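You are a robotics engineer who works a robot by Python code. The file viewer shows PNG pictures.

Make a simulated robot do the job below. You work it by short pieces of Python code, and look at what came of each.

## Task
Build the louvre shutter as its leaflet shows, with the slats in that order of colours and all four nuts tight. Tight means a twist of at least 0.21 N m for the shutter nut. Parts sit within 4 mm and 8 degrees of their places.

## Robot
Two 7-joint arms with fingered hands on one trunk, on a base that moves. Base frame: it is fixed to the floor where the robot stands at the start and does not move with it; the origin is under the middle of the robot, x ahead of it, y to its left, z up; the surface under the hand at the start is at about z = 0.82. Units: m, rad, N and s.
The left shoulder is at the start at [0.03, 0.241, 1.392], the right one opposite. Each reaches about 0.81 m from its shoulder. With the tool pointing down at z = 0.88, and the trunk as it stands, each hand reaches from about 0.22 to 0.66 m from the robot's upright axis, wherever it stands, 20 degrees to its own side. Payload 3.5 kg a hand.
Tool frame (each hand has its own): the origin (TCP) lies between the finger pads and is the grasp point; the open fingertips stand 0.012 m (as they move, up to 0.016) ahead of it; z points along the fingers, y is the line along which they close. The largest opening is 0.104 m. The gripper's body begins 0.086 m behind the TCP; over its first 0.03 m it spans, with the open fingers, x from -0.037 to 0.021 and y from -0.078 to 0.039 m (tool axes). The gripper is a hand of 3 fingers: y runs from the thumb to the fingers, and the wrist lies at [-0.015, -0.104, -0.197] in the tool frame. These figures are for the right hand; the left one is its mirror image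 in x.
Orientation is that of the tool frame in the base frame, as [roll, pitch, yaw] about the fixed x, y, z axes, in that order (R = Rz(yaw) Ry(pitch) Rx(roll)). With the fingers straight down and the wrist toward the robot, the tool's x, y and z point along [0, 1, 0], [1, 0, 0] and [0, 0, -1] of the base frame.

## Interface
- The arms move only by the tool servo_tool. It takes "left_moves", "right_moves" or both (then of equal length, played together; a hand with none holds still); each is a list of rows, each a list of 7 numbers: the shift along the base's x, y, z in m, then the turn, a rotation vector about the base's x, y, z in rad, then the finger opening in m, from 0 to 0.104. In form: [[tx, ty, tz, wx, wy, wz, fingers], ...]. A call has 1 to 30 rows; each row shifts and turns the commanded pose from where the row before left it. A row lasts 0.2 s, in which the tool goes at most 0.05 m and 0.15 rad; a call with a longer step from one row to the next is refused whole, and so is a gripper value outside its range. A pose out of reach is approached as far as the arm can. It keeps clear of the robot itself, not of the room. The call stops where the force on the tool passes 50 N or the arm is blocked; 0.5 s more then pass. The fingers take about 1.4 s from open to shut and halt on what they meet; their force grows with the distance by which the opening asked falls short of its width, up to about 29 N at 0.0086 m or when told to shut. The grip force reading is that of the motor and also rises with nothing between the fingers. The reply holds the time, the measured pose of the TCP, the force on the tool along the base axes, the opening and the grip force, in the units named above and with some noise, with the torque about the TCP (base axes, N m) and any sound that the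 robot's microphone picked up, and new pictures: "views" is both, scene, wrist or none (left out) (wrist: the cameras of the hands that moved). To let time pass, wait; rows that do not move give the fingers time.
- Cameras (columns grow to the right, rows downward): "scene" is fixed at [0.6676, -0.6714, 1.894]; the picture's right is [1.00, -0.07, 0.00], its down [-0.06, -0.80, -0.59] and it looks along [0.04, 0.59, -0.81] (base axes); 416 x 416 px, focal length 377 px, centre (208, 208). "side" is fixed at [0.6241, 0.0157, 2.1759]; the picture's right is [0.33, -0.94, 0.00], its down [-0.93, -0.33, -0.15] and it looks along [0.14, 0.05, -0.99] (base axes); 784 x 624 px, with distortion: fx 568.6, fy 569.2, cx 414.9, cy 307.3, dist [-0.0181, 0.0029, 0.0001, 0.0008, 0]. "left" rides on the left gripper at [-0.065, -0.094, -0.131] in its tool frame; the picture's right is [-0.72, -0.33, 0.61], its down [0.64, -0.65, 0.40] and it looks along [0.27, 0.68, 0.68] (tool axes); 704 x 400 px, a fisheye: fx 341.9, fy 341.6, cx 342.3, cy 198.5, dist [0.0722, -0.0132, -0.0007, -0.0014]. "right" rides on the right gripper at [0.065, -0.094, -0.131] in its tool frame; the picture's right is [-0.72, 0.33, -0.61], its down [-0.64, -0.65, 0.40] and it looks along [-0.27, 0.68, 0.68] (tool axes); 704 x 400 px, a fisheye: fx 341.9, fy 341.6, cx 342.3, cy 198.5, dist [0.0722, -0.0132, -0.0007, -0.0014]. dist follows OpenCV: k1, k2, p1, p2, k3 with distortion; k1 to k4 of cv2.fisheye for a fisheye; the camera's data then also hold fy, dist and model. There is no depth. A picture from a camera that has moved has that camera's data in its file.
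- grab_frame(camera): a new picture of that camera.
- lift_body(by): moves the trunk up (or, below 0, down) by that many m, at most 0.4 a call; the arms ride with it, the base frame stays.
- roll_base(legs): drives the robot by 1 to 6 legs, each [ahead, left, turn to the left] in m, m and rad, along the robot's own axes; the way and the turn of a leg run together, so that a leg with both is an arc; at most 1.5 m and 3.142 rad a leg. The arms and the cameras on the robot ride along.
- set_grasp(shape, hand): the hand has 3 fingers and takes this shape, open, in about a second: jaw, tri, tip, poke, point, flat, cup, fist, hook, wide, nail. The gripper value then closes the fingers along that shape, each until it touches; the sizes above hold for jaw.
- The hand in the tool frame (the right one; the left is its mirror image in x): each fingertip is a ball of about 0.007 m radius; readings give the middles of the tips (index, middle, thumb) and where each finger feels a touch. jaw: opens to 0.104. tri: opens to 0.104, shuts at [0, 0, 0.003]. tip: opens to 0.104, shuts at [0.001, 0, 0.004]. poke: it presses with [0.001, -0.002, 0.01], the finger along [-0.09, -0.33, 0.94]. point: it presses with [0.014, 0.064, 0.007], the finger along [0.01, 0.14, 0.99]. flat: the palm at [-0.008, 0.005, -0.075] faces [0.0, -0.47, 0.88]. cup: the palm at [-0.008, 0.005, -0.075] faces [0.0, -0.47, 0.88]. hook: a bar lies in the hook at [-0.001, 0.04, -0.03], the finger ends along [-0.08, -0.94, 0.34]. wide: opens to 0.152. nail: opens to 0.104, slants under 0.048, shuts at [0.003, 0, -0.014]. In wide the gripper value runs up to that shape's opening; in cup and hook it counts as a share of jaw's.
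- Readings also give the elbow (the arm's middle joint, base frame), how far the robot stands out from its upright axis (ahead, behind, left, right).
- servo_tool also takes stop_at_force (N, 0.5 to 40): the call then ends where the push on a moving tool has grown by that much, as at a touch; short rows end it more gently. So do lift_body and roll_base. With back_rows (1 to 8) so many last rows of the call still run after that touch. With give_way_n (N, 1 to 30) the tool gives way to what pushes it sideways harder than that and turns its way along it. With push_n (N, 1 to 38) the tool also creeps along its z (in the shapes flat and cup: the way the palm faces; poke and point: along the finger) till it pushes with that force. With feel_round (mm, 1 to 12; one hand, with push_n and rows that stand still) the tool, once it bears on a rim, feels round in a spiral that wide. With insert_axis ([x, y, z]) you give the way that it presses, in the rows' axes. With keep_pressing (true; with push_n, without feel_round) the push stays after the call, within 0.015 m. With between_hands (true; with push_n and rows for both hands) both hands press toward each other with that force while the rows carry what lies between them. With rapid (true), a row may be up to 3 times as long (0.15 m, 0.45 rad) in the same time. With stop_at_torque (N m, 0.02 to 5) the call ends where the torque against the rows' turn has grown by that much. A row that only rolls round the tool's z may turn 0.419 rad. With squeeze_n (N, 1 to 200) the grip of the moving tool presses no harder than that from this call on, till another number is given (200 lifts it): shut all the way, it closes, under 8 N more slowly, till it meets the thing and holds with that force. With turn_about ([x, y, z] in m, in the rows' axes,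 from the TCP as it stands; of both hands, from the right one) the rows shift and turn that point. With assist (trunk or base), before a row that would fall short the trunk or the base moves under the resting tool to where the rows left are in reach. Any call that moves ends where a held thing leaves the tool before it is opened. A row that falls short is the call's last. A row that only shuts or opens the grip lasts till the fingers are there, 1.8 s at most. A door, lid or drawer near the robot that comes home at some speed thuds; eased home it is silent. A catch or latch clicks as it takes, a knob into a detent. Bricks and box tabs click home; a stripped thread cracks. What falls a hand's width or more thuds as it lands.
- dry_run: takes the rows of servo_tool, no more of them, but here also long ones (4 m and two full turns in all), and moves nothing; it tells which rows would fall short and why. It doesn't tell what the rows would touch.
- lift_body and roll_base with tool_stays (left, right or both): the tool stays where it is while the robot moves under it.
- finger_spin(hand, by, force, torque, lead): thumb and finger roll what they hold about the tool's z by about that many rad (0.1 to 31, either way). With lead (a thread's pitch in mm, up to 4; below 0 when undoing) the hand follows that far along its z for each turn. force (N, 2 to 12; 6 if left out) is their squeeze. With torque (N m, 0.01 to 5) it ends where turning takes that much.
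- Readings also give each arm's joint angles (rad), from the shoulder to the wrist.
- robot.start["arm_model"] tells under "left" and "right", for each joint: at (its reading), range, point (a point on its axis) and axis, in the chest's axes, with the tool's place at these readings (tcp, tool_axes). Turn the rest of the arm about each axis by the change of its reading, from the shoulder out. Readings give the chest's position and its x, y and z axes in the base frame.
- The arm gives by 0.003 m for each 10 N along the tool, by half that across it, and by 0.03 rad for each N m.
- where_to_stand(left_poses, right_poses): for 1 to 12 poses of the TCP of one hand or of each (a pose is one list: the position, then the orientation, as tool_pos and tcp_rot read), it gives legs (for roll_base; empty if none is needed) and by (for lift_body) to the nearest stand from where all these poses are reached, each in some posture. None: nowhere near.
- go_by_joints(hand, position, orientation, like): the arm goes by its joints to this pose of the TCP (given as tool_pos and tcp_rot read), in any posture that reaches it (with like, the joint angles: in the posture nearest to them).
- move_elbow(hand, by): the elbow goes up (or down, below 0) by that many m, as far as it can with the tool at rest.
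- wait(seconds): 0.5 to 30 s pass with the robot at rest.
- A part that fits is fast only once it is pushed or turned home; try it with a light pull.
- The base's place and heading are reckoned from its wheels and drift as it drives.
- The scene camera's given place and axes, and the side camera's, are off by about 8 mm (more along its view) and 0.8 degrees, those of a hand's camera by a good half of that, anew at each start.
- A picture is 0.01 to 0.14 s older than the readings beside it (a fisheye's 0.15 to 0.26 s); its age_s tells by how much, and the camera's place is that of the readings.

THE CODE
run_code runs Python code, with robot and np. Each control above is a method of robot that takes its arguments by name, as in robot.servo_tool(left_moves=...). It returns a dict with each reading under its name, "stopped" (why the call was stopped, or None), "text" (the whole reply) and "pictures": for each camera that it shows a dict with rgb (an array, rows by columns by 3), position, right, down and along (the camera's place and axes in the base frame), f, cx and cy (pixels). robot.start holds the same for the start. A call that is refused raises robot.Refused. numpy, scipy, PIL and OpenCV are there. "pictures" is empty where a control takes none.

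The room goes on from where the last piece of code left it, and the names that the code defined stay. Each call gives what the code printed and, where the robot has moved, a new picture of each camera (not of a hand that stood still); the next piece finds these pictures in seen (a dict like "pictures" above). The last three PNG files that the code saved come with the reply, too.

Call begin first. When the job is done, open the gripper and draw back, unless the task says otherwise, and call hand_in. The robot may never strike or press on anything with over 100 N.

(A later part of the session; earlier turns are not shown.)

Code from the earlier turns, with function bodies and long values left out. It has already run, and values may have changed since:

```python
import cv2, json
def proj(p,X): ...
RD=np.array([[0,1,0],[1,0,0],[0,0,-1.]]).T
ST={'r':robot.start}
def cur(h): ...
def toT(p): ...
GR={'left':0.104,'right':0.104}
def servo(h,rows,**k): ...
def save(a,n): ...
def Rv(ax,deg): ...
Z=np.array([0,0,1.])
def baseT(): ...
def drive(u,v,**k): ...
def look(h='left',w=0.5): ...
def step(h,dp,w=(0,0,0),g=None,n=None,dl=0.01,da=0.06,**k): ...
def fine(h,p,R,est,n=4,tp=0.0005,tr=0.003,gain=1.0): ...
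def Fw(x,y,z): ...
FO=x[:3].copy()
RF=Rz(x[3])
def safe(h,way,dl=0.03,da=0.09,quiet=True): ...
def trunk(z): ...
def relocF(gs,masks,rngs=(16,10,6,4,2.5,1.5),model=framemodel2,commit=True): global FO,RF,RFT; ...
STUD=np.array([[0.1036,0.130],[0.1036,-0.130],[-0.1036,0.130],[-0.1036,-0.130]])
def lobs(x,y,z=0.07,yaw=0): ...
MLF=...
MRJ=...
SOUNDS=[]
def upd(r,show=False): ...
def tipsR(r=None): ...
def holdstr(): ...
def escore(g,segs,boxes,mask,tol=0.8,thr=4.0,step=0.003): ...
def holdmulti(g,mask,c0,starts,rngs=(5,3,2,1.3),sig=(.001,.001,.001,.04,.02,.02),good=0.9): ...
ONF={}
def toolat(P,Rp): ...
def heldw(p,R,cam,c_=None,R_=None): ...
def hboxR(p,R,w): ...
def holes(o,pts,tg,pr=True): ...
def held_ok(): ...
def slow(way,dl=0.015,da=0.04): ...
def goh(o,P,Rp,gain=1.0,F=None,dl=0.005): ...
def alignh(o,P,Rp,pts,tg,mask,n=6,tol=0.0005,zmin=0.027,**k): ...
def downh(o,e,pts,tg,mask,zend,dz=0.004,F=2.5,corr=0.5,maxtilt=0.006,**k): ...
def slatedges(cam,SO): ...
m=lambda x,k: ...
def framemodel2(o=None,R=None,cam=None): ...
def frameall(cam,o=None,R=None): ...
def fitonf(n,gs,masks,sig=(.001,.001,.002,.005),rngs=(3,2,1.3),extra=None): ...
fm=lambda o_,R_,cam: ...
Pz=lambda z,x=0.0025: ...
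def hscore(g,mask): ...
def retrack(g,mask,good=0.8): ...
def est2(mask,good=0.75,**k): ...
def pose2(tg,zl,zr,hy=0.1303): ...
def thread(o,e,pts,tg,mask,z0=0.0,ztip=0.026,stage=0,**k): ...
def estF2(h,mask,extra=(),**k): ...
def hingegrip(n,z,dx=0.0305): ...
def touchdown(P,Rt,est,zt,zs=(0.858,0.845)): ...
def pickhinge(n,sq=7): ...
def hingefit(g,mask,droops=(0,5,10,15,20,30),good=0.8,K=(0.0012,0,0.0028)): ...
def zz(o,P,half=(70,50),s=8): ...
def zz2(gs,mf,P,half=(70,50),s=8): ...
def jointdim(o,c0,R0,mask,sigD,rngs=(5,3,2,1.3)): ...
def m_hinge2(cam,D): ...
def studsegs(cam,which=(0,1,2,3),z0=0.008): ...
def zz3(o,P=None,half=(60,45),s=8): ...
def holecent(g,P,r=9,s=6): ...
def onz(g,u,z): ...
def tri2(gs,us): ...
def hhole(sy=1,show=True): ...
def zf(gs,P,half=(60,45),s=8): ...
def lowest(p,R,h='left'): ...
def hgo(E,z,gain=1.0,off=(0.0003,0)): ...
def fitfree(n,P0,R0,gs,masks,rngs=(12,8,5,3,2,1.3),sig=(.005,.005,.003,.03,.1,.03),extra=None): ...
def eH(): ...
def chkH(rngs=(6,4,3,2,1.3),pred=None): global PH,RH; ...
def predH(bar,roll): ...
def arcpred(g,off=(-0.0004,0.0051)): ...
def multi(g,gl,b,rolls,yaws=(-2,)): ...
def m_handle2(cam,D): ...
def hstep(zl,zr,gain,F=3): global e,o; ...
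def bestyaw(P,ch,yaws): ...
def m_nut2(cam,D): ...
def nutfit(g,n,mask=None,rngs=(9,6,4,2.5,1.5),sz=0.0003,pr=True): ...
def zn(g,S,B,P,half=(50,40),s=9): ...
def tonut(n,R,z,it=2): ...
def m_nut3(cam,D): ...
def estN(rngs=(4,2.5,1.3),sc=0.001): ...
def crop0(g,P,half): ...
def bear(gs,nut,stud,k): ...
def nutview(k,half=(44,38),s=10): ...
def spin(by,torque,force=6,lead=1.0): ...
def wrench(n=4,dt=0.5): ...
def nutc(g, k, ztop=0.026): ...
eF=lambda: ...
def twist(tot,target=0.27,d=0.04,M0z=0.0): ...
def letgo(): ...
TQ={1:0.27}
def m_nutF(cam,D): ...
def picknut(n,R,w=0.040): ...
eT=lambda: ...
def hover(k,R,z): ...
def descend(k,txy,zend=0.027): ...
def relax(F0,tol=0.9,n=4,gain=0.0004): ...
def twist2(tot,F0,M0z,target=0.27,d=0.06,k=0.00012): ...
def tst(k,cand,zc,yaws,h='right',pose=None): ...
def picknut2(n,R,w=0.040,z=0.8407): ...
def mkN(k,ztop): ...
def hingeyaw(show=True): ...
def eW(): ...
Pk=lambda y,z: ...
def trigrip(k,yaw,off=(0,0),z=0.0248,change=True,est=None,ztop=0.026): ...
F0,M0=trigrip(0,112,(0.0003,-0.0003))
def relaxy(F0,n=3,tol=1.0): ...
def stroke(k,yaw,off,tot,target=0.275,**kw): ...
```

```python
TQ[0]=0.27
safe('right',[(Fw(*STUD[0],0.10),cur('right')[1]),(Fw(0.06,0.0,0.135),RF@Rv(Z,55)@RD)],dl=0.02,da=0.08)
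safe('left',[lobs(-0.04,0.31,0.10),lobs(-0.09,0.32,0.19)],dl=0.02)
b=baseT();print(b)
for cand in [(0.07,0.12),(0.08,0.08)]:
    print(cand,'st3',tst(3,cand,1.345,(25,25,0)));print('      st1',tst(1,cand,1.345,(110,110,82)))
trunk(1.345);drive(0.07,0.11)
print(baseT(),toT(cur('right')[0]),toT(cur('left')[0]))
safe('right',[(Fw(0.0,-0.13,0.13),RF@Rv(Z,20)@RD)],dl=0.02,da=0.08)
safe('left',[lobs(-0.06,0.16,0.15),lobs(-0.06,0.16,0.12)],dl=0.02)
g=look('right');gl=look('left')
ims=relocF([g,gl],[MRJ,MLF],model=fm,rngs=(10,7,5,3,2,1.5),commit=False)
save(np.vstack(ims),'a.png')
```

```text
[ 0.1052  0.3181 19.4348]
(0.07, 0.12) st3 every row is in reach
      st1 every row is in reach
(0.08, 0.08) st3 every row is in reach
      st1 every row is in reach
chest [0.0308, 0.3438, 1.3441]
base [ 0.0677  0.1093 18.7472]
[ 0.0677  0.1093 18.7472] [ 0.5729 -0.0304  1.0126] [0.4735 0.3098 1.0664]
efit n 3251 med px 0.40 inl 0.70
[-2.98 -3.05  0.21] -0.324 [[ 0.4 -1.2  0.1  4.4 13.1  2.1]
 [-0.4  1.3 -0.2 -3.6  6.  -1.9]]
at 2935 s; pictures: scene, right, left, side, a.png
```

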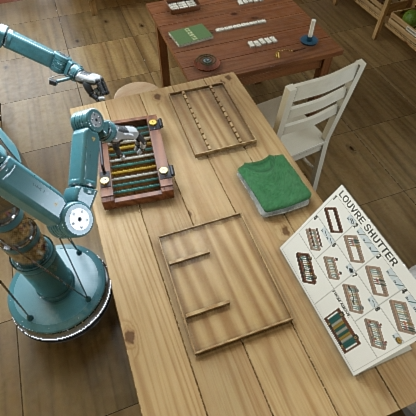

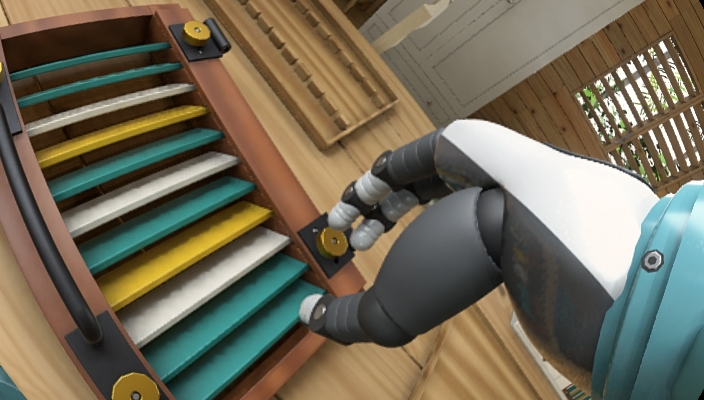

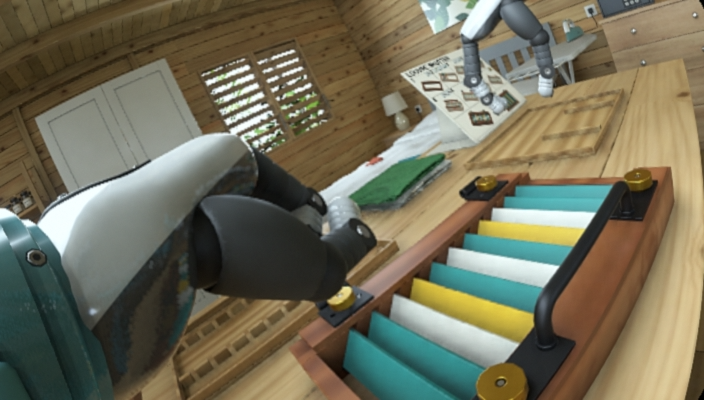

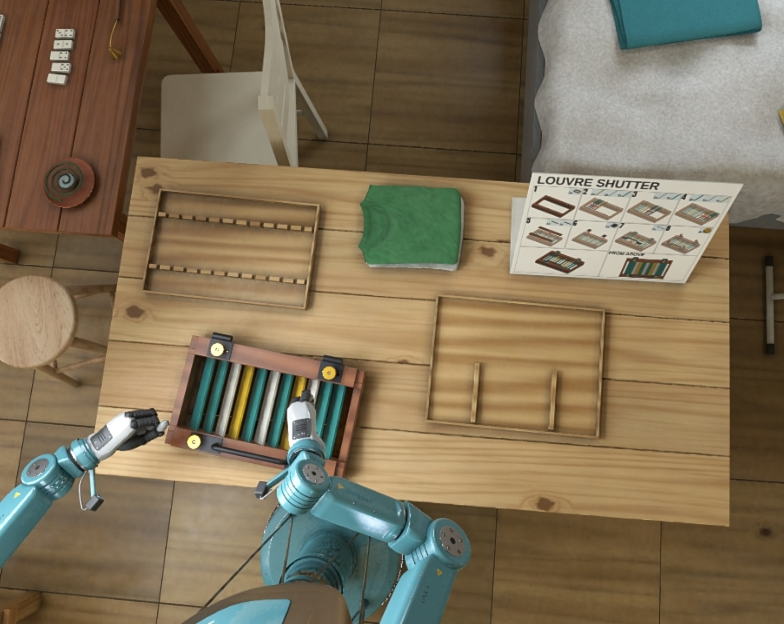

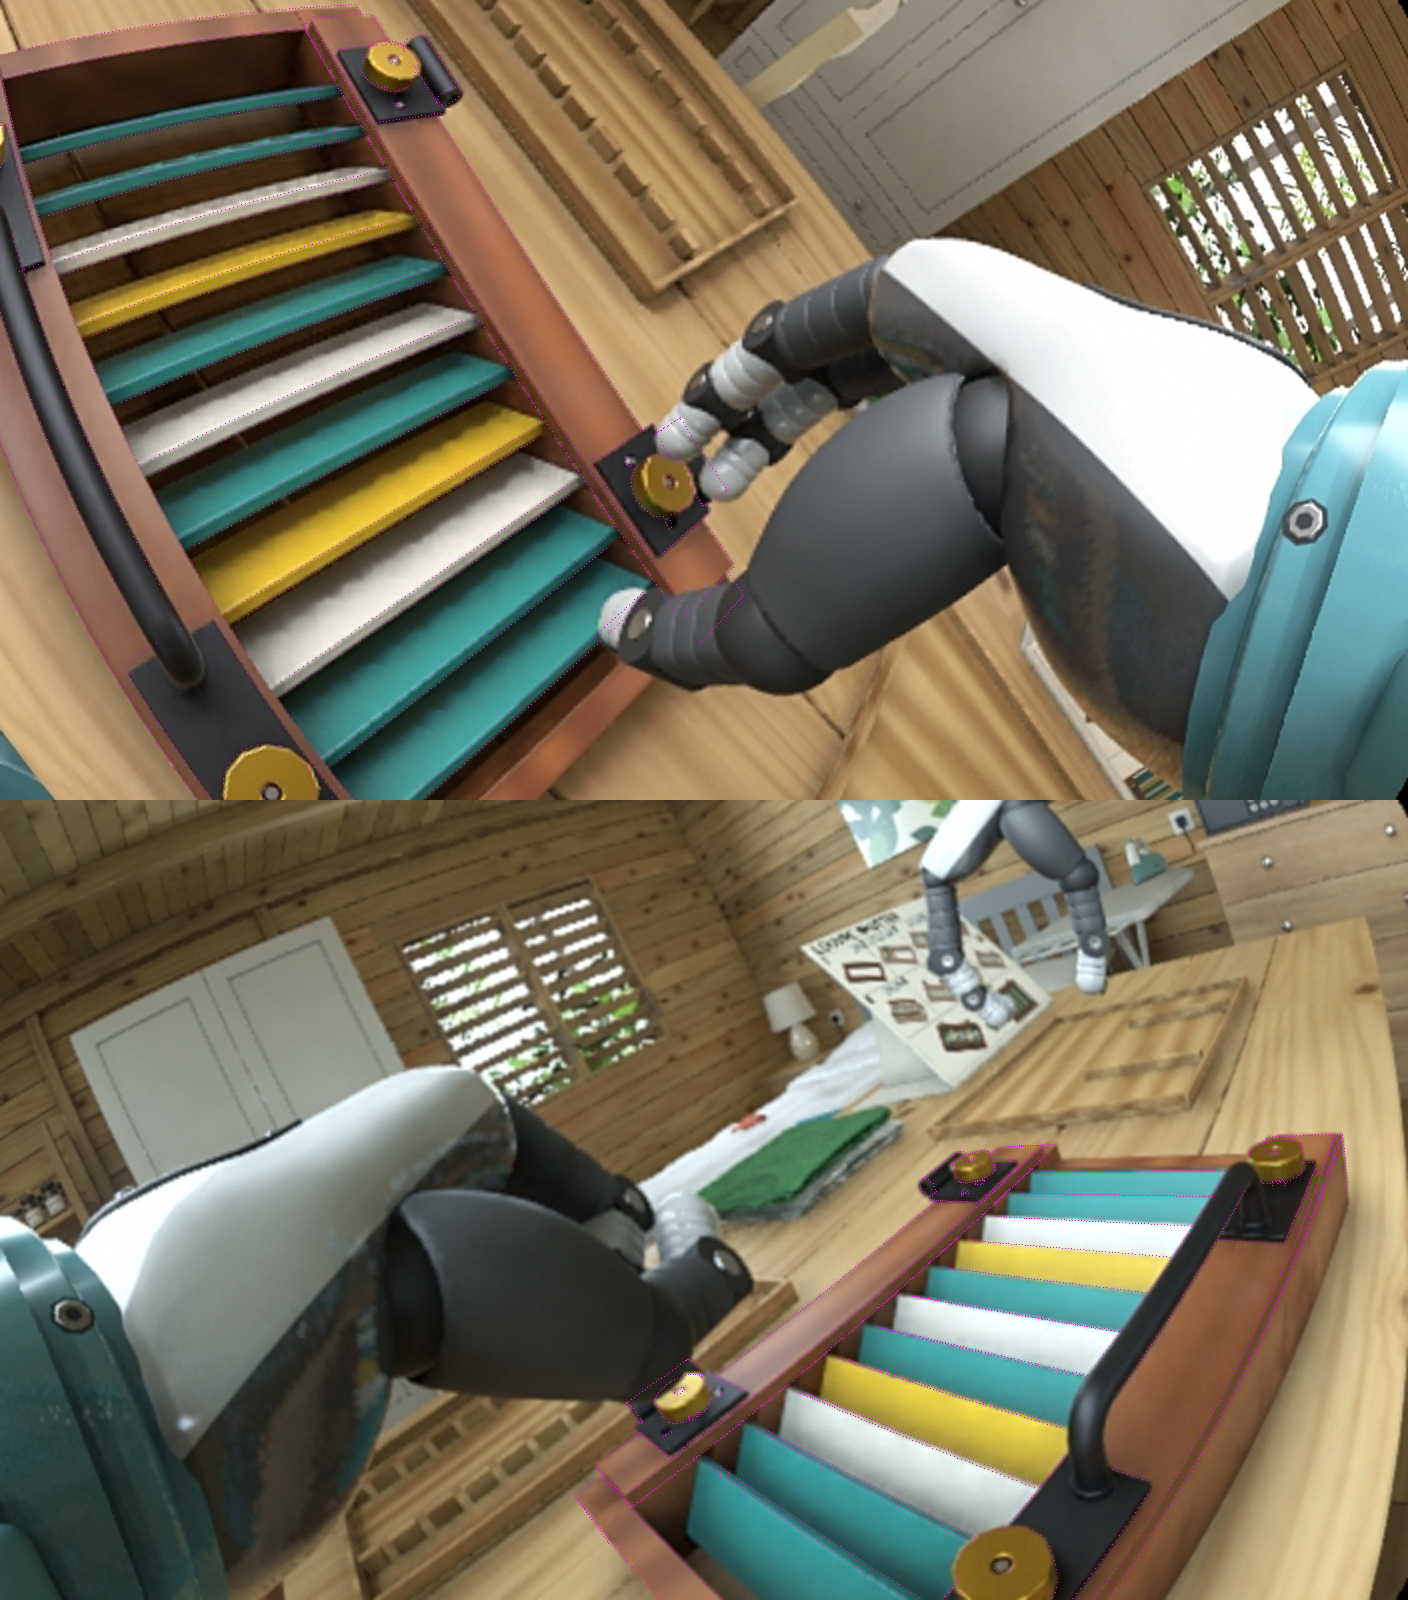

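```python
ims=relocF([g,gl],[MRJ,MLF],model=fm,rngs=(10,7,5,3,2,1.5),commit=True)
g=look('right');gl=look('left')
keep=dict(ONF)
for n in ('S1','S2','H1','H2','HA'):
    try: fitonf(n,[g,gl],[MRJ,MLF],sig=(.002,.002,.002,.03),rngs=(5,3,2,1.3))
    except Exception as e: print(n,'ERR',e)
    ONF.clear();ONF.update(keep)
safe('right',[(Fw(*STUD[3],0.085),RF@Rv(Z,20)@RD)],dl=0.015)
def retest(k,yaw,off,**kw):
    F0,M0=trigrip(k,yaw,off,change=False,**kw);relaxy(F0)
    for sq in (14,27):
        servo('right',[[0,0,0,0,0,0,0.0]]*2,squeeze_n=sq);F,M=wrench(3);print(sq,(F-F0).round(1),(M-M0).round(3),tipsR())
        if np.linalg.norm((F-F0)[:2])>3.5: letgo();raise RuntimeError('side')
    out=twist2(0.36,F0,M0[2],target=0.255,k=0,d=0.04)
    F,M=wrench(4);print('held',(M-M0).round(3),(F-F0).round(1));letgo();return out
out=retest(3,20,(-0.0003,-0.0005),z=0.0252,ztop=0.027)
```

```text
efit n 3251 med px 0.40 inl 0.70
[-2.98 -3.05  0.21] -0.324 [[ 0.4 -1.2  0.1  4.4 13.1  2.1]
 [-0.4  1.3 -0.2 -3.6  6.  -1.9]]
efit n 4204 med px 0.30 inl 0.76
  on frame S1 [105.67  -1.5   -0.5 ] yaw,roll,pitch [-0.28 -0.09 -0.01] [-0.3 -1.2  0.6  4.   7.2  0.8 -0.8  1.3  0.5 -1.2  4.6 -1.1]
efit n 4207 med px 0.35 inl 0.74
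  on frame S2 [-103.77   -3.34    0.69] yaw,roll,pitch [0.29 0.33 0.94] [ 0.4 -1.4 -0.   5.3 13.4  4.  -0.8  1.3  0.1 -3.6  6.8 -1. ]
efit n 4191 med px 0.35 inl 0.74
  on frame H1 [105.76 128.93   7.06] yaw,roll,pitch [-0.35  0.2   0.1 ] [ 0.3 -1.4 -0.1  5.8 12.   1.4 -0.3  1.2 -0.1 -3.1  6.  -2.2]
efit n 4201 med px 0.37 inl 0.74
  on frame H2 [ 104.66 -130.8     7.3 ] yaw,roll,pitch [-0.05 -0.24  1.  ] [ 0.4 -1.3  0.1  4.8 12.8  2.  -0.4  1.3 -0.  -3.3  6.5 -1.8]
efit n 4197 med px 0.38 inl 0.73
  on frame HA [-102.57   -1.1     9.02] yaw,roll,pitch [-0.03  0.21  0.56] [ 0.5 -1.3 -0.1  5.3 13.6  3.1 -0.5  1.3 -0.1 -3.6  6.5 -1.6]
  fine 0 [  0.89  -0.46 -10.22] [ 4.7 -6.  -2.6] dx [-1.   0.3  0.8 -1.   4.9 -0.1]
  fine 1 [-0.88 -0.87 -0.34] [-2.1 -2.2 -3.2] dx [-0.5 -0.8  0.8 -0.7  3.2 -0.1]
  fine 2 [ 0.42 -0.36 -0.45] [-2.6 -2.6  5.8] dx [-1.1  0.   0.5 -0.9  4.2 -0. ]
nut [-0.3501 -0.0988] 0.8239319682951851
  fine 0 [ 0.19  0.37 -3.29] [ 0.9  6.9 -3.3] dx [-1.1 -0.1  0.5 -1.1  2.5 -0.1]
  fine 1 [ 0.54  0.33 -0.71] [ 4.7 -5.2 -3.5] dx [-1.7 -0.3  0.1  0.6  2.1  0.8]
  fine 2 [ 0.06 -0.74  0.45] [-3.2 -1.6  5.4] dx [-0.7 -1.   0.3  0.1  3.4 -0.2]
  fine 3 [-1.02 -0.44 -0.64] [-0.1  6.8 -3.5] dx [-1.1 -0.   0.2 -1.2  3.7  1.1]
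open [-0.13  0.07 -0.04] [-0.002 -0.009 -0.009]
[-0.2 -1.2  0.1] ff 6.1 w 22.2 tips [[9.0, 17.1, 3.9], [-9.4, 17.3, 4.2], [-0.1, -21.4, 2.8]] touch [[6.8, 12.4, 4.3], [-6.4, 12.0, 4.0], [1.6, -15.2, 2.2]] F [-0.7 -1.5  0. ]
   F [-0.  -1.2  0.2] along y -0.5
14 [-0.5 -1.6 -0.1] [0.006 0.008 0.055] ff 13.5 w 21.2 tips [[8.9, 15.9, 3.6], [-8.7, 15.4, 4.1], [-0.1, -20.5, 3.6]] touch [[8.5, 12.4, 4.0], [-6.0, 11.5, 4.7], [1.9, -15.2, 3.5]] F [-0.9 -1.6 -0.2]
27 [-0.2 -2.3  0.2] [-0.006  0.026  0.072] ff 27.4 w 18.2 tips [[8.9, 15.9, 3.6], [-9.1, 15.3, 4.6], [-0.4, -19.0, 2.3]] touch [[8.5, 12.3, 4.1], [-6.6, 11.9, 4.3], [0.9, -15.3, 2.4]] F [-0.7 -2.4  0.4]
  0.04 Mz 0.155 F [-0.3 -2.5  0.1] ff 27 w 17.8 [[7.9, 12.8, 4.4], [-6.5, 11.6, 4.1], [0.2, -14.0, 3.8]] 
  0.08 Mz 0.219 F [-2.1 -1.7 -0.1] ff 28 w 15.8 [[8.8, 12.4, 4.3], [-6.9, 11.3, 3.8], [2.9, -14.3, 2.5]] 
  0.12 Mz 0.119 F [-1.8  3.3  0.1] ff 27 w 15.9 [[7.1, 10.0, 2.8], [-8.6, 12.0, 4.6], [4.9, -12.4, 2.9]] 
  0.16 Mz -0.151 F [-1.4  6.7  0.2] ff 27 w 17.0 [[6.4, 10.2, 2.5], [-7.0, 10.7, 4.5], [1.4, -14.2, 3.2]] 
held [-0.006 -0.038 -0.176] [-1.8  6.3  0.2]
unloaded [ 0.007 -0.031 -0.025] [-1.7  3.9  0.4]
ff 0.0 w 38.5 tips [[8.6, 26.5, 3.8], [-9.0, 26.3, 4.0], [0.3, -29.0, 3.2]] touch None F [-0.3  1.2  0.5]
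at 2978 s; pictures: scene, right, side
```

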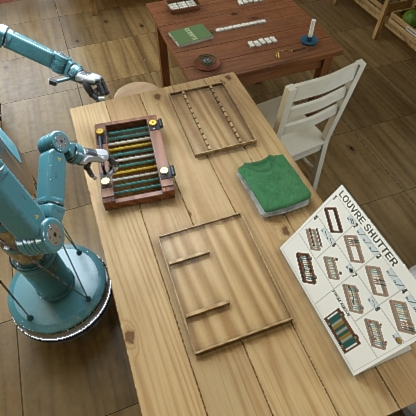

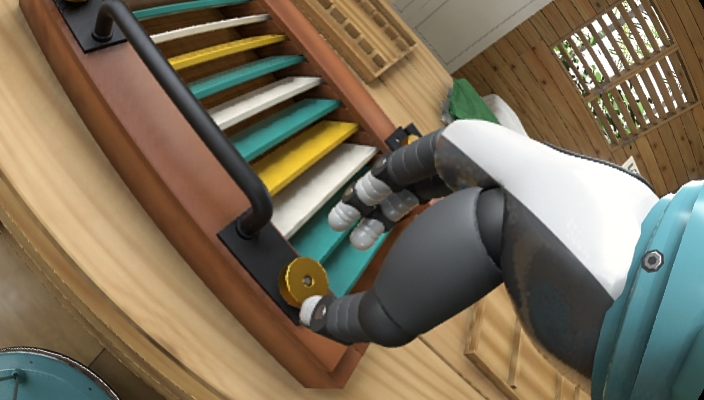

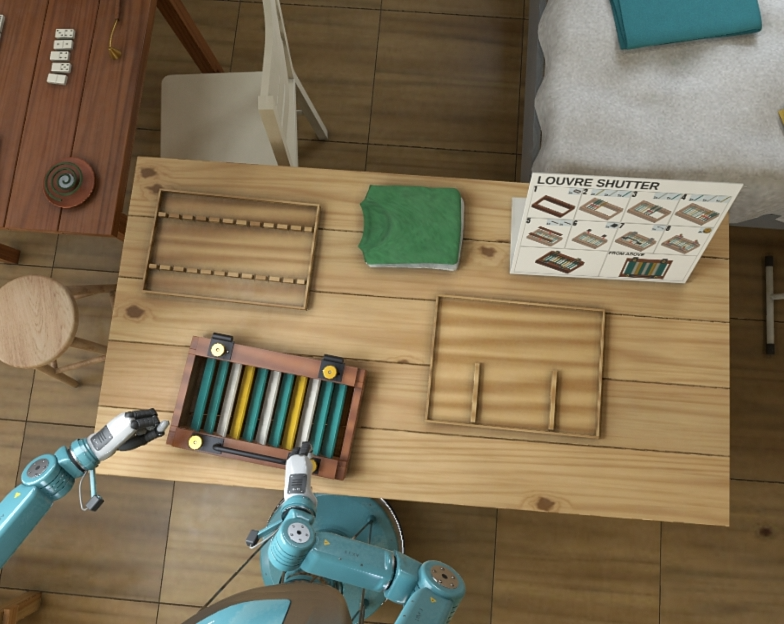

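```python
print(SOUNDS)
g=look('right');gl=look('left')
for rn in [(5,3,2,1.5),(10,7,5,3,2,1.5)]:
    ims=relocF([g,gl],[MRJ,MLF],model=fm,rngs=rn,commit=False)
save(np.vstack(ims),'a.png')
```

```text
[]
efit n 2778 med px 0.37 inl 0.70
[ 2.   -2.55 -0.55] 0.572 [[ 0.3 -0.9  0.7 -2.2  5.9  0.1]
 [-0.3  0.9 -0.4 -4.3  6.8 -1.2]]
efit n 2781 med px 0.37 inl 0.70
[ 2.01 -2.55 -0.55] 0.571 [[ 0.3 -0.9  0.7 -2.3  5.9  0.1]
 [-0.3  0.9 -0.4 -4.3  6.9 -1.2]]
at 2979 s; pictures: scene, side, a.png
```

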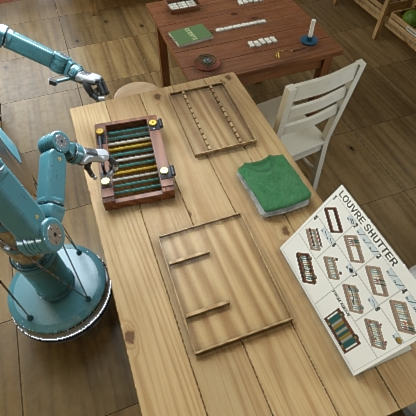

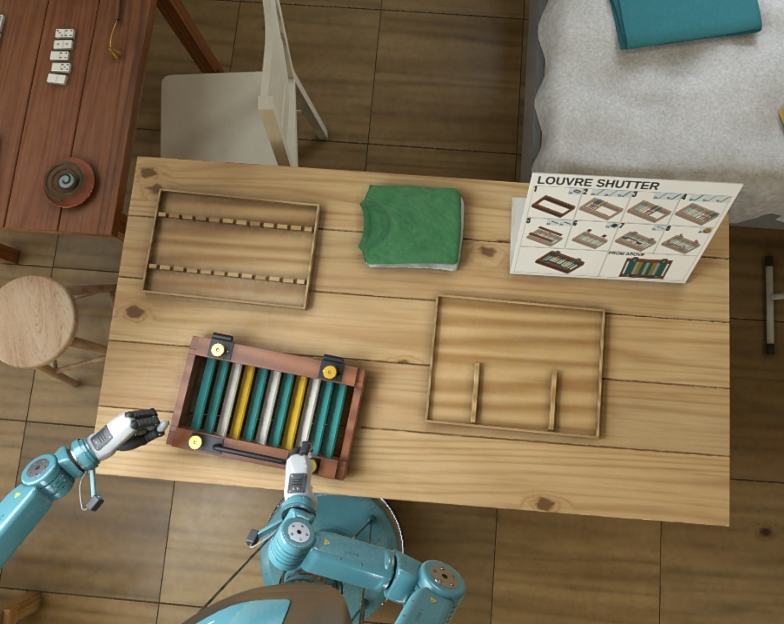

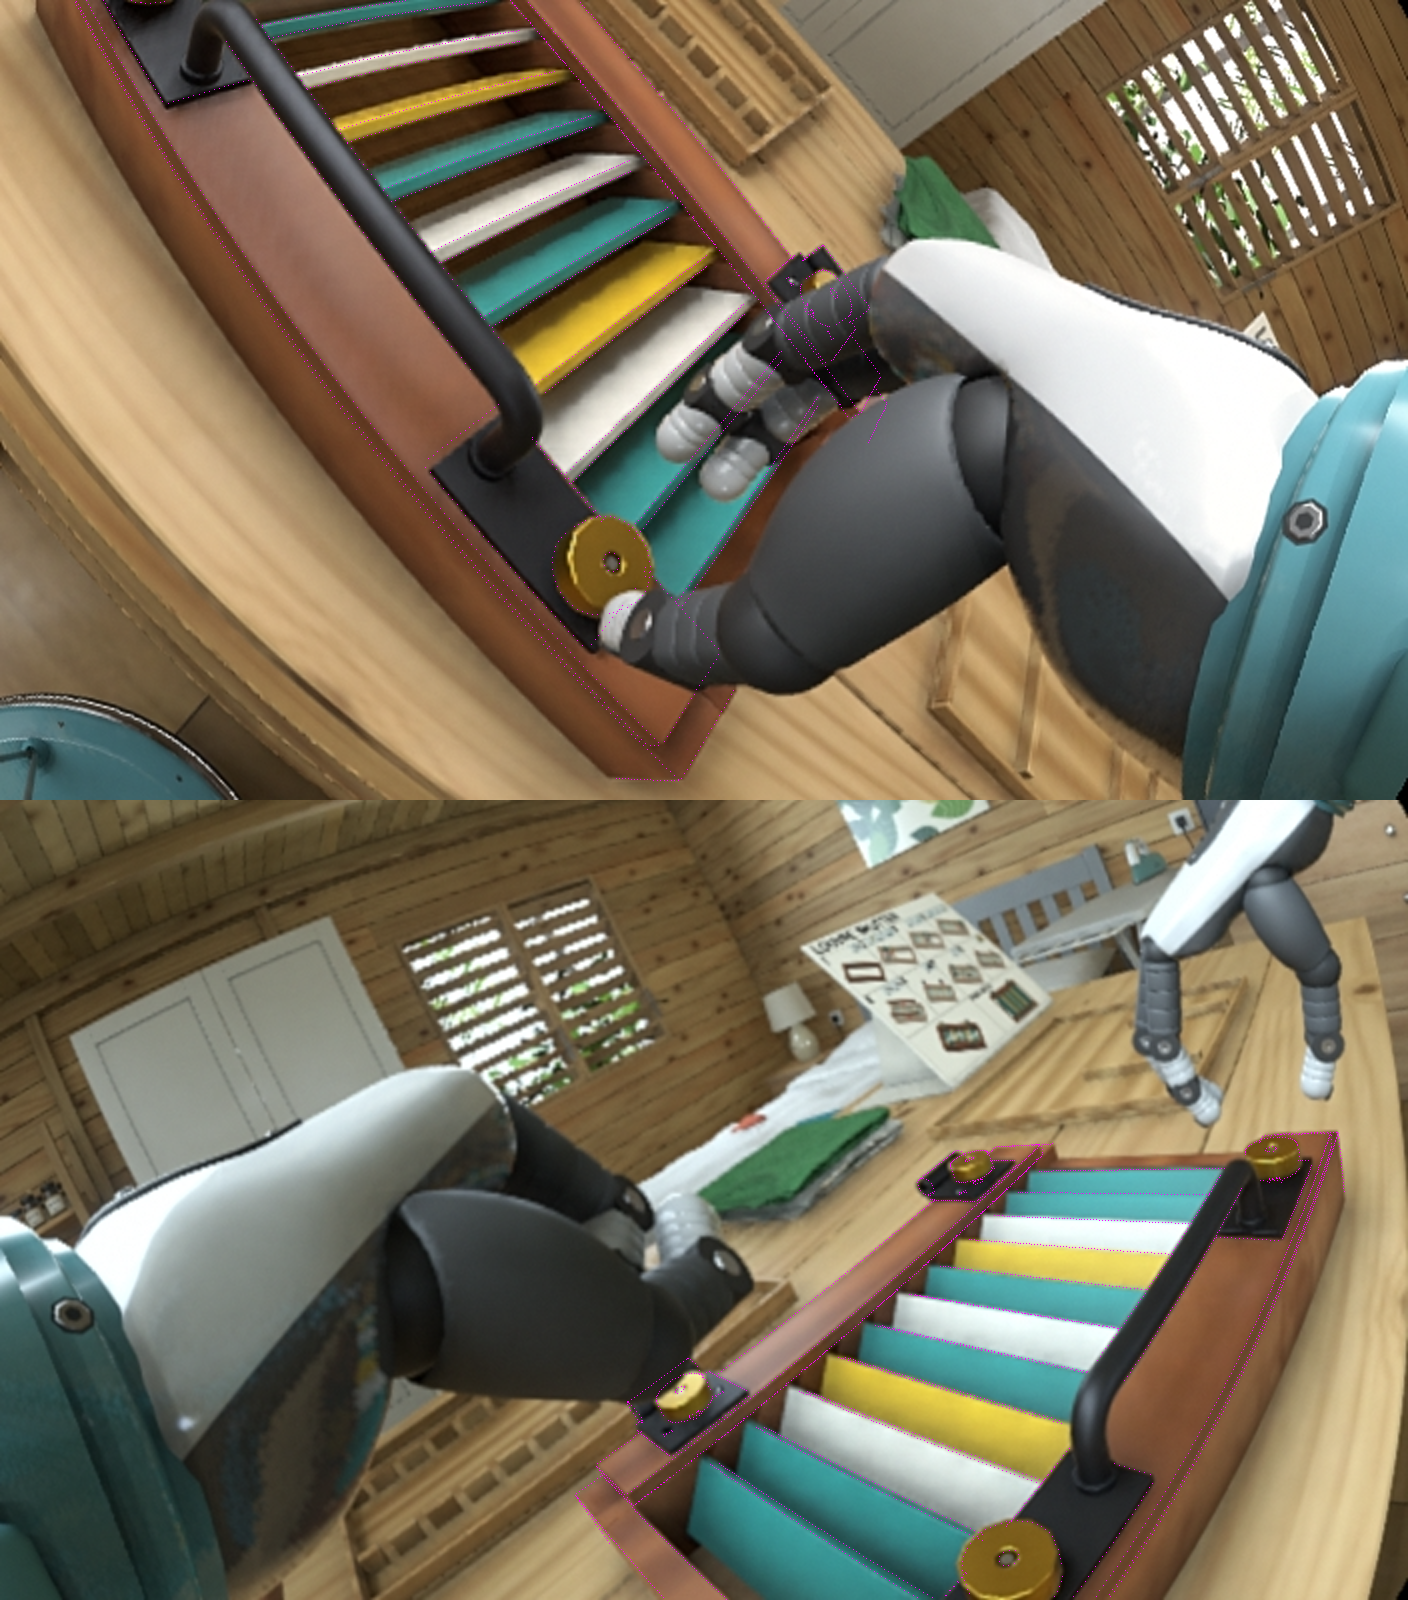

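```python
ims=relocF([g,gl],[MRJ,MLF],model=fm,rngs=(5,3,2,1.5),commit=True)
def twist3(tot,F0,M0z,target=0.27,d=0.05):
    a=0;out=[]
    while a<tot-1e-6:
        r=servo('right',[[0,0,0,0,0,-d/2,0.0]]*2,stop_at_torque=0.15);a+=d
        F,M=wrench(2);F=F-F0;tc=ST['r'].get('right_touch');out.append(M[2]-M0z)
        print('  %.2f Mz %.3f F %s ff %.0f'%(a,out[-1],F.round(1),ST['r']['right_finger_force']),(RF.T@(cur('right')[0]-FO)*1000).round(1),None if not tc else [None if t is None else (np.array(t)*1000).round(1).tolist() for t in tc],r['stopped'] or '')
        if (len(out)>1 and (out[-1]+out[-2])/2>=target) or out[-1]>target+0.03 or np.linalg.norm(F[:2])>3.8 or abs(F[2])>8 or not tc or out[-1]<max(out)-0.06: break
    return out
def quickgo():
    servo('right',[[0,0,0,0,0,0,0.040]]*3);GR['right']=0.040;step('right',[0,0,0.035],dl=0.006,stop_at_force=3)
def retest(k,yaw,off,tot=0.6,target=0.262,**kw):
    F0,M0=trigrip(k,yaw,off,change=False,**kw);relaxy(F0)
    for sq in (14,27):
        servo('right',[[0,0,0,0,0,0,0.0]]*2,squeeze_n=sq);F,M=wrench(2);print(sq,(F-F0).round(1),(M-M0).round(3),tipsR())
        if np.linalg.norm((F-F0)[:2])>3.0: quickgo();print('side force, let go');return None
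    out=twist3(tot,F0,M0[2],target=target)
    quickgo();return out
out=retest(3,30,(-0.0005,0.0),z=0.0252,ztop=0.027)
```

```text
efit n 2778 med px 0.37 inl 0.70
[ 2.   -2.55 -0.55] 0.572 [[ 0.3 -0.9  0.7 -2.2  5.9  0.1]
 [-0.3  0.9 -0.4 -4.3  6.8 -1.2]]
  fine 0 [ -0.84   1.26 -10.71] [-2.3 -1.7 -1.2] dx [ 0.4 -1.7  1.  -2.7  1.9  0.2]
  fine 1 [ 0.22  0.3  -1.85] [-2.6 -1.4 -1.2] dx [ 0.6 -0.4  0.6 -1.9  2.   1.3]
  fine 2 [-0.2  -0.56 -0.73] [-2.3 -0.6 -1.4] dx [ 0.2 -1.5 -0.2 -2.6  1.3  0.2]
  fine 3 [-0.62  0.74 -1.28] [10.7  3.9 -0.3] dx [ 0.3 -1.6  0.1 -2.8  2.4  0.1]
nut [-0.0642 -0.0795] 0.7005293137065431
  fine 0 [ 0.83 -1.3   0.13] [-0.3 -0.3 -0.1] dx [ 0.  -0.8 -0.9 -1.1  0.9  0.2]
  fine 1 [-0.1  -1.04 -0.02] [ 0.  -0.5  0.3] dx [-0.1  0.1  0.2 -2.2  1.   0.4]
  fine 2 [-0.24  0.69  0.28] [-0.6  0.3 -0.1] dx [ 0.5 -1.2 -1.3 -1.5 -0.1  0.8]
  fine 3 [-0.21  0.61  0.21] [-0.7  0.1  0.1] dx [ 0.4 -1.1 -1.2 -1.5  0.1  0.5]
open [ 0.1  -0.12 -0.1 ] [-0.014  0.008  0.009]
[1.3 0.4 0.1] ff 4.9 w 24.2 tips [[9.4, 16.7, 3.7], [-8.8, 17.7, 4.1], [-0.5, -21.3, 3.5]] touch [[7.0, 11.7, 4.0], [-6.9, 13.3, 4.3], [0.7, -14.6, 2.3]] F [ 1.6 -0.2  0. ]
   F [1.2 0.2 0. ] along y 1.2
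   F [ 0.4 -0.1  0.5] along y 0.3
14 [ 0.5 -0.3  0.6] [ 0.02  -0.044 -0.014] ff 14.0 w 20.9 tips [[9.4, 16.7, 3.7], [-9.2, 17.0, 4.9], [0.6, -20.1, 3.1]] touch [[6.6, 11.8, 4.9], [-6.6, 11.3, 4.4], [1.1, -14.6, 2.5]] F [ 0.7 -0.9  0.1]
27 [ 0.9 -1.   0.6] [ 0.011 -0.033  0.006] ff 26.6 w 17.3 tips [[8.5, 16.0, 4.5], [-9.0, 15.6, 4.2], [-0.9, -19.7, 2.6]] touch [[8.0, 12.3, 3.7], [-7.5, 12.2, 3.7], [0.7, -14.4, 3.7]] F [ 0.7 -1.3  0.8]
  0.05 Mz 0.116 F [-0.8 -2.   0.5] ff 27 [-102.7 -129.4   26.2] [[7.5, 11.8, 4.5], [-6.7, 12.2, 3.9], [-0.5, -14.9, 3.1]] 
  0.10 Mz 0.001 F [-1.1  2.7  0.1] ff 27 [-103.3 -127.6   26.5] [[6.5, 11.1, 4.4], [-7.5, 12.5, 4.4], [4.1, -13.2, 2.8]]
at 3011 s; pictures: scene, right, side
```

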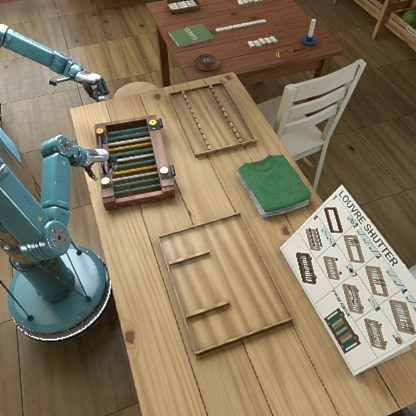

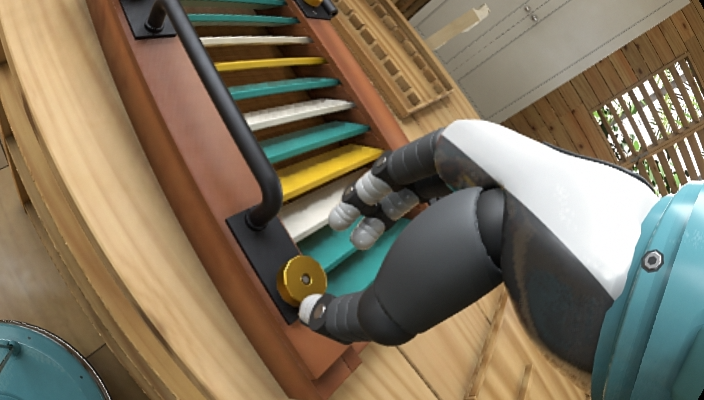

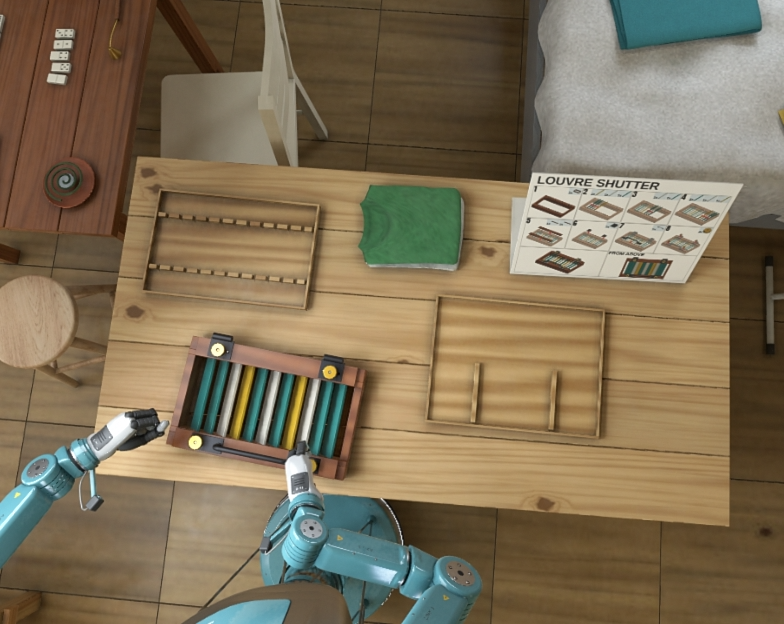

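```python
def nutphase(k,ztop,g=None,show='b.png'):
    g=g or eW();a=np.radians(np.arange(0,360,1.5));rr=np.arange(0.0115,0.0170,0.0001)
    P=np.array([[Fw(STUD[k][0]+r_*np.cos(t),STUD[k][1]+r_*np.sin(t),ztop) for r_ in rr] for t in a])
    # top view of the nut's top plane
    s=np.linspace(-0.02,0.02,600);X,Y=np.meshgrid(s,s);W=FO+(np.c_[STUD[k][0]-Y.ravel(),STUD[k][1]-X.ravel(),np.full(X.size,ztop)])@RF.T
    u=proj(g,W).astype(np.float32);im=cv2.remap(g['rgb'],u[:,0].reshape(600,600),u[:,1].reshape(600,600),cv2.INTER_CUBIC)
    for t in range(0,360,10):
        d=np.array([-np.sin(np.radians(t)),-np.cos(np.radians(t))]);p=(300+d*250).astype(int);q=(300+d*(265 if t%30 else 285)).astype(int);cv2.line(im,tuple(p.tolist()),tuple(q.tolist()),(255,0,255),1)
    save(im,show);return im
safe('right',[(Fw(STUD[3][0]+0.03,STUD[3][1]-0.04,0.065),RF@Rv(Z,30)@RD)],dl=0.01)
im3=nutphase(3,0.0268)
```

```text
at 3013 s; pictures: scene, right, side, b.png
```

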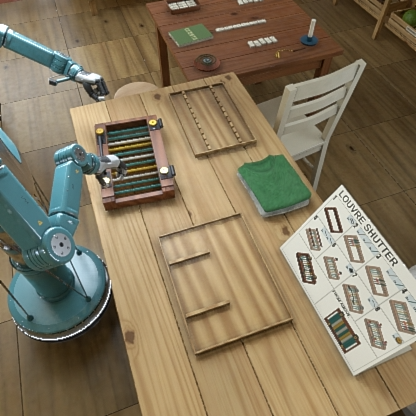

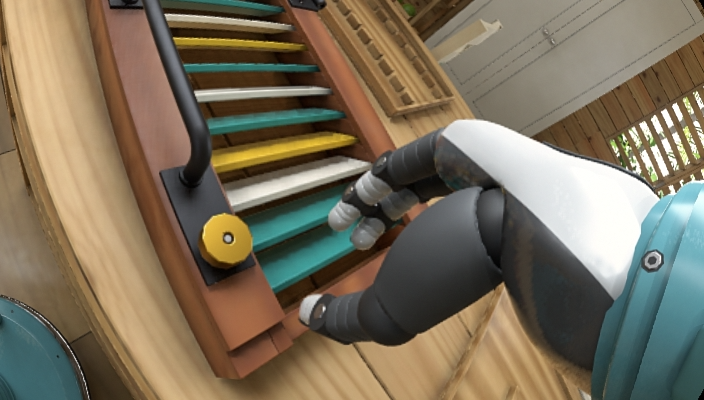

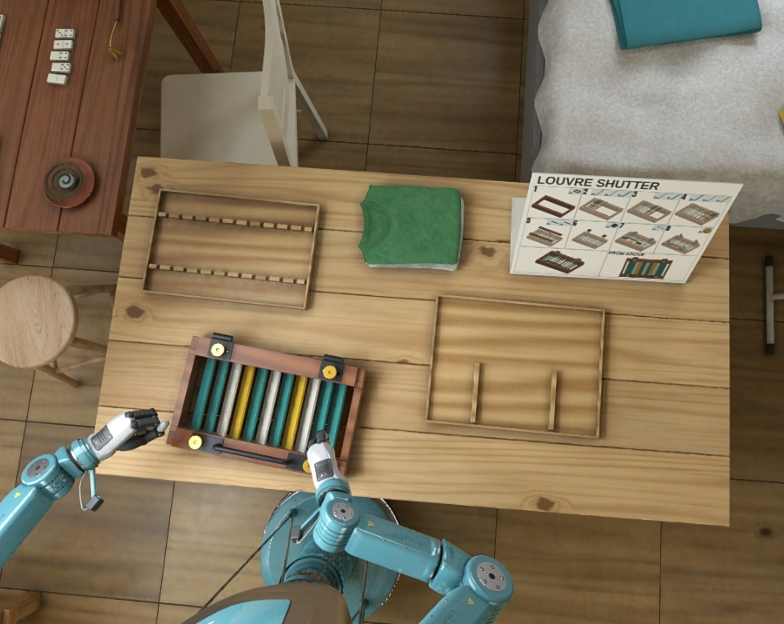

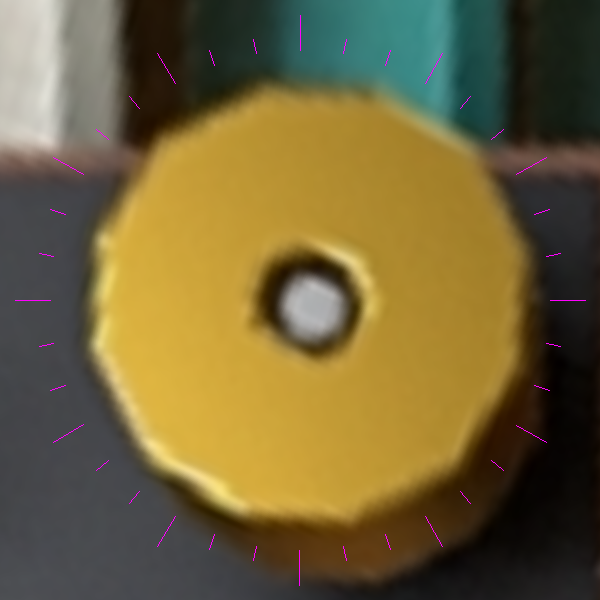

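```python
def fast(k,yaw,off,n=7,d=0.035,**kw):
    F0,M0=trigrip(k,yaw,off,change=False,**kw);relaxy(F0)
    r=servo('right',[[0,0,0,0,0,0,0.0]]*3,squeeze_n=27);print('sq',tipsR(),r['right_moment'])
    r=servo('right',[[0,0,0,0,0,-d,0.0]]*n,stop_at_torque=0.30);Ms=[(RF.T@np.array(r['right_moment']))[2]-M0[2]];print(tipsR(),r['stopped'])
    for i in range(3):
        r=upd(robot.wait(seconds=0.5));Ms.append(r['right_moment'][2]-M0[2]);F=RF.T@np.array(r['right_mean force'])-F0
        if np.linalg.norm(F[:2])>3.8 or Ms[-1]<Ms[0]-0.08: break
    print('Mz',np.round(Ms,3),'F',F.round(1),tipsR());quickgo();return Ms
Ms=fast(3,33,(-0.0008,-0.0008),z=0.0252,ztop=0.027)
safe('right',[(Fw(STUD[3][0]+0.03,STUD[3][1]-0.04,0.065),RF@Rv(Z,30)@RD)],dl=0.01)
im=nutphase(3,0.0268);save(np.hstack([im3,im]),'b.png')
```

```text
fine 0 [ 1.21  0.58 -8.12] [ 3.8 -5.1 -7.6] dx [ 0.1 -1.3  0.3 -3.1  0.7  0.2]
  fine 1 [ 0.25  0.3  -1.14] [6.9 3.  1.8] dx [-0.7 -0.5 -0.5 -2.5  1.5  0.5]
  fine 2 [-0.84 -0.5  -0.18] [-3.2 -1.9  2.2] dx [ 0.1 -1.4  0.  -2.9  0.8 -0.4]
  fine 3 [-0.61  0.4   0.93] [-5.1 -2.8  1.7] dx [-0.2 -0.4  0.  -1.5  1.6 -0.3]
nut [-0.0058 -0.0991] 0.7394190719188016
  fine 0 [ 0.67  0.37 -2.1 ] [ 3.9  5.8 -2.6] dx [ 0.9 -1.1 -0.9 -1.6 -0.5  0.2]
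  fine 1 [-0.04  0.44 -1.19] [ 5.   4.6 -1.9] dx [ 0.1 -0.7 -0.7 -2.7  1.7  0.2]
  fine 2 [ 0.11  0.32 -0.07] [ 2.4 -2.6 -2.3] dx [ 0.2 -0.4  0.1 -3.3  0.7 -0.2]
open [ 0.09 -0.09  0.11] [-0.001  0.001 -0.005]
[1.1 0.6 0.7] ff 5.1 w 22.9 tips [[8.8, 17.9, 4.4], [-8.6, 18.7, 3.2], [0.4, -20.0, 3.1]] touch [[8.1, 13.8, 3.8], [-5.7, 13.2, 2.9], [2.1, -13.7, 3.4]] F [1.4 0.4 0.5]
   F [1.1 0.1 0.2] along y 1.0
sq ff 19.1 w 19.4 tips [[8.1, 16.5, 4.0], [-9.5, 17.4, 4.1], [-0.1, -17.6, 2.9]] touch [[8.2, 12.5, 3.7], [-6.8, 12.9, 4.6], [1.1, -13.4, 2.3]] F [ 0.8 -0.3 -0. ] [0.02, 0.01, 0.06]
ff 26.4 w 18.2 tips [[8.2, 14.3, 4.0], [-10.0, 17.9, 3.8], [5.5, -16.4, 2.6]] touch [[6.1, 11.5, 4.3], [-9.3, 13.0, 4.3], [3.7, -11.8, 3.1]] F [-0.2  5.2 -0.5] None
Mz [0.115 0.145] F [-0.9  5.2 -0.3] ff 27.0 w 18.2 tips [[8.2, 14.3, 4.0], [-10.0, 17.9, 3.8], [3.9, -15.3, 2.6]] touch [[5.7, 11.7, 3.2], [-9.5, 12.8, 4.1], [3.2, -11.8, 2.7]] F [-0.1  5.2 -0.2]
at 3043 s; pictures: scene, side, b.png
```

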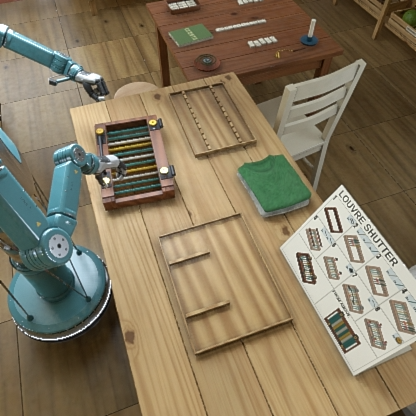

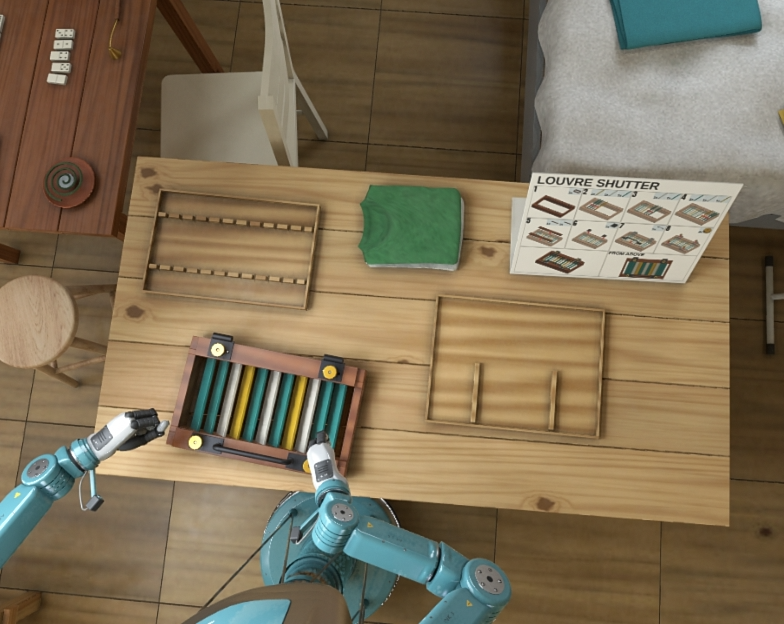

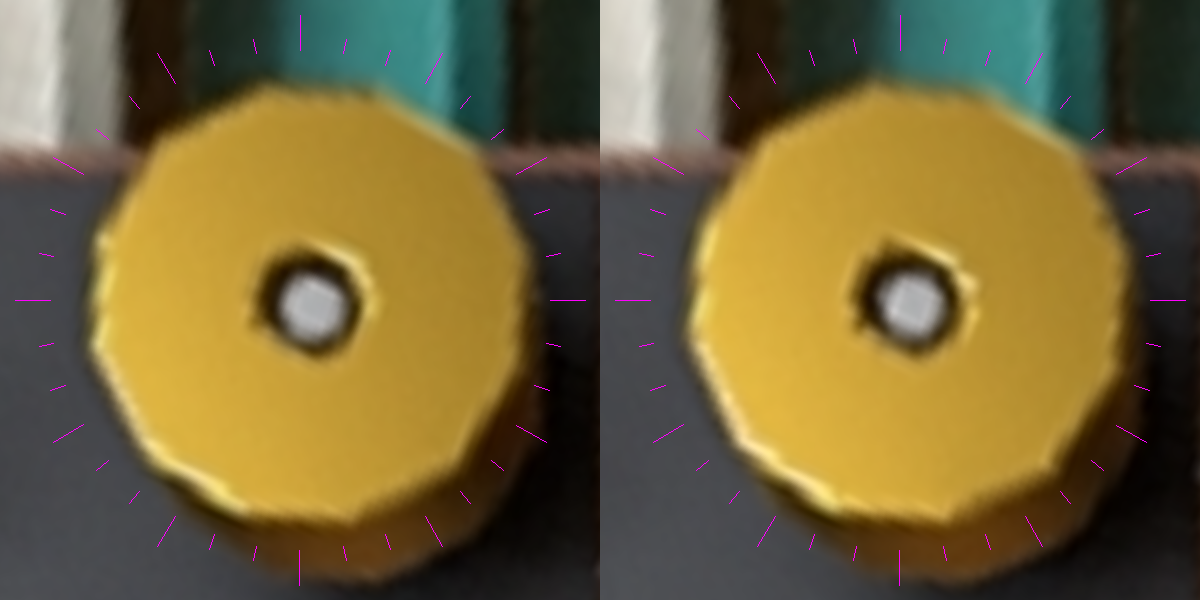

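```python
im3=im
g=look('right');gl=look('left');ims=relocF([g,gl],[MRJ,MLF],model=fm,rngs=(5,3,2,1.5),commit=True)
R=RF@Rv(Z,38)@RD
servo('right',[[0,0,0,0,0,0,0.042]]*2);GR['right']=0.042
safe('right',[(Fw(*STUD[3],0.06),R)],dl=0.01)
g=fine('right',Fw(*STUD[3],0.043),R,eW,n=2,tp=0.0008,tr=0.008,gain=0.85)
for i in range(12):
    g=eW();t=(RF.T@(g['p']-FO))*1000-np.r_[STUD[3]*1000,0];Rr=RF.T@g['R'];print(i,t.round(1),'yaw %.1f'%np.degrees(np.arctan2(Rr[1,1],Rr[0,1])),'tilt',(Rr[:2,2]*1000).round(0),np.round(ST['r']['right_joint angles'],3),ST['r']['chest position'])
    servo('right',[[0,0,0,0,0,-0.025,0.042]]*2)
```

```text
efit n 2771 med px 0.36 inl 0.71
[ 0.04 -0.1   0.12] 0.012 [[ 0.2 -0.8  0.2 -1.5  1.8  0.6]
 [-0.2  0.8 -0.2 -4.   6.8 -1.1]]
  fine 0 [  0.3   -0.34 -17.77] [ 5.9 -4.7  1.6] dx [ 0.6 -0.9  0.3 -2.6  1.1 -0.1]
  fine 1 [ 0.03  1.62 -2.67] [-4.2  0.   0.4] dx [-0.  -1.2 -0.2 -1.1  1.2  1.7]
  fine 2 [0.44 0.13 0.69] [-4.  -1.   0.8] dx [ 1.2 -1.2 -0.1 -1.5  2.   1. ]
0 [-0.4  0.  42.4] yaw 38.0 tilt [ 4. -6.] [ 0.061  0.627 -0.775  2.204 -0.002 -1.264  0.791] [0.0506, 0.1296, 1.3455]
1 [ 0.2  0.6 42.6] yaw 35.3 tilt [ 1. -3.] [ 0.052  0.604 -0.768  2.204 -0.033 -1.292  0.819] [0.0506, 0.1296, 1.3455]
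2 [ 0.3  1.  41.5] yaw 32.5 tilt [ 1. -1.] [ 0.04   0.579 -0.764  2.201 -0.068 -1.319  0.85 ] [0.0506, 0.1296, 1.3455]
3 [ 0.2  0.9 41.6] yaw 29.7 tilt [ 1. -2.] [ 0.031  0.553 -0.759  2.199 -0.103 -1.349  0.878] [0.0506, 0.1296, 1.3455]
4 [ 0.   0.7 41.6] yaw 26.6 tilt [-0. -1.] [ 0.023  0.527 -0.754  2.196 -0.141 -1.382  0.909] [0.0506, 0.1296, 1.3455]
5 [ 0.4  0.7 41. ] yaw 24.1 tilt [-0.  1.] [ 0.014  0.503 -0.75   2.19  -0.173 -1.408  0.935] [0.0506, 0.1297, 1.3455]
6 [ 0.1  0.2 41.4] yaw 21.2 tilt [-1.  1.] [ 0.005  0.478 -0.745  2.189 -0.208 -1.438  0.963] [0.0506, 0.1296, 1.3455]
7 [-0.   0.2 42.9] yaw 18.3 tilt [-2.  2.] [ 0.002  0.452 -0.742  2.187 -0.239 -1.471  0.988] [0.0506, 0.1297, 1.3455]
8 [ 0.4  1.2 43. ] yaw 15.4 tilt [-4. -6.] [ 0.003  0.419 -0.74   2.173 -0.272 -1.51   1.009] [0.0506, 0.1296, 1.3455]
9 [ 0.3  0.4 42.5] yaw 12.4 tilt [-5. -2.] [-0.003  0.394 -0.737  2.164 -0.305 -1.536  1.038] [0.0506, 0.1297, 1.3455]
10 [-0.6  0.3 42.5] yaw 9.8 tilt [-5. -2.] [-0.009  0.37  -0.735  2.159 -0.337 -1.562  1.063] [0.0505, 0.1297, 1.3455]
11 [-0.   0.3 41.5] yaw 6.9 tilt [-6. -2.] [ 0.     0.354 -0.742  2.147 -0.358 -1.593  1.101] [0.0507, 0.1297, 1.3448]
at 3063 s; pictures: scene, right, side
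```

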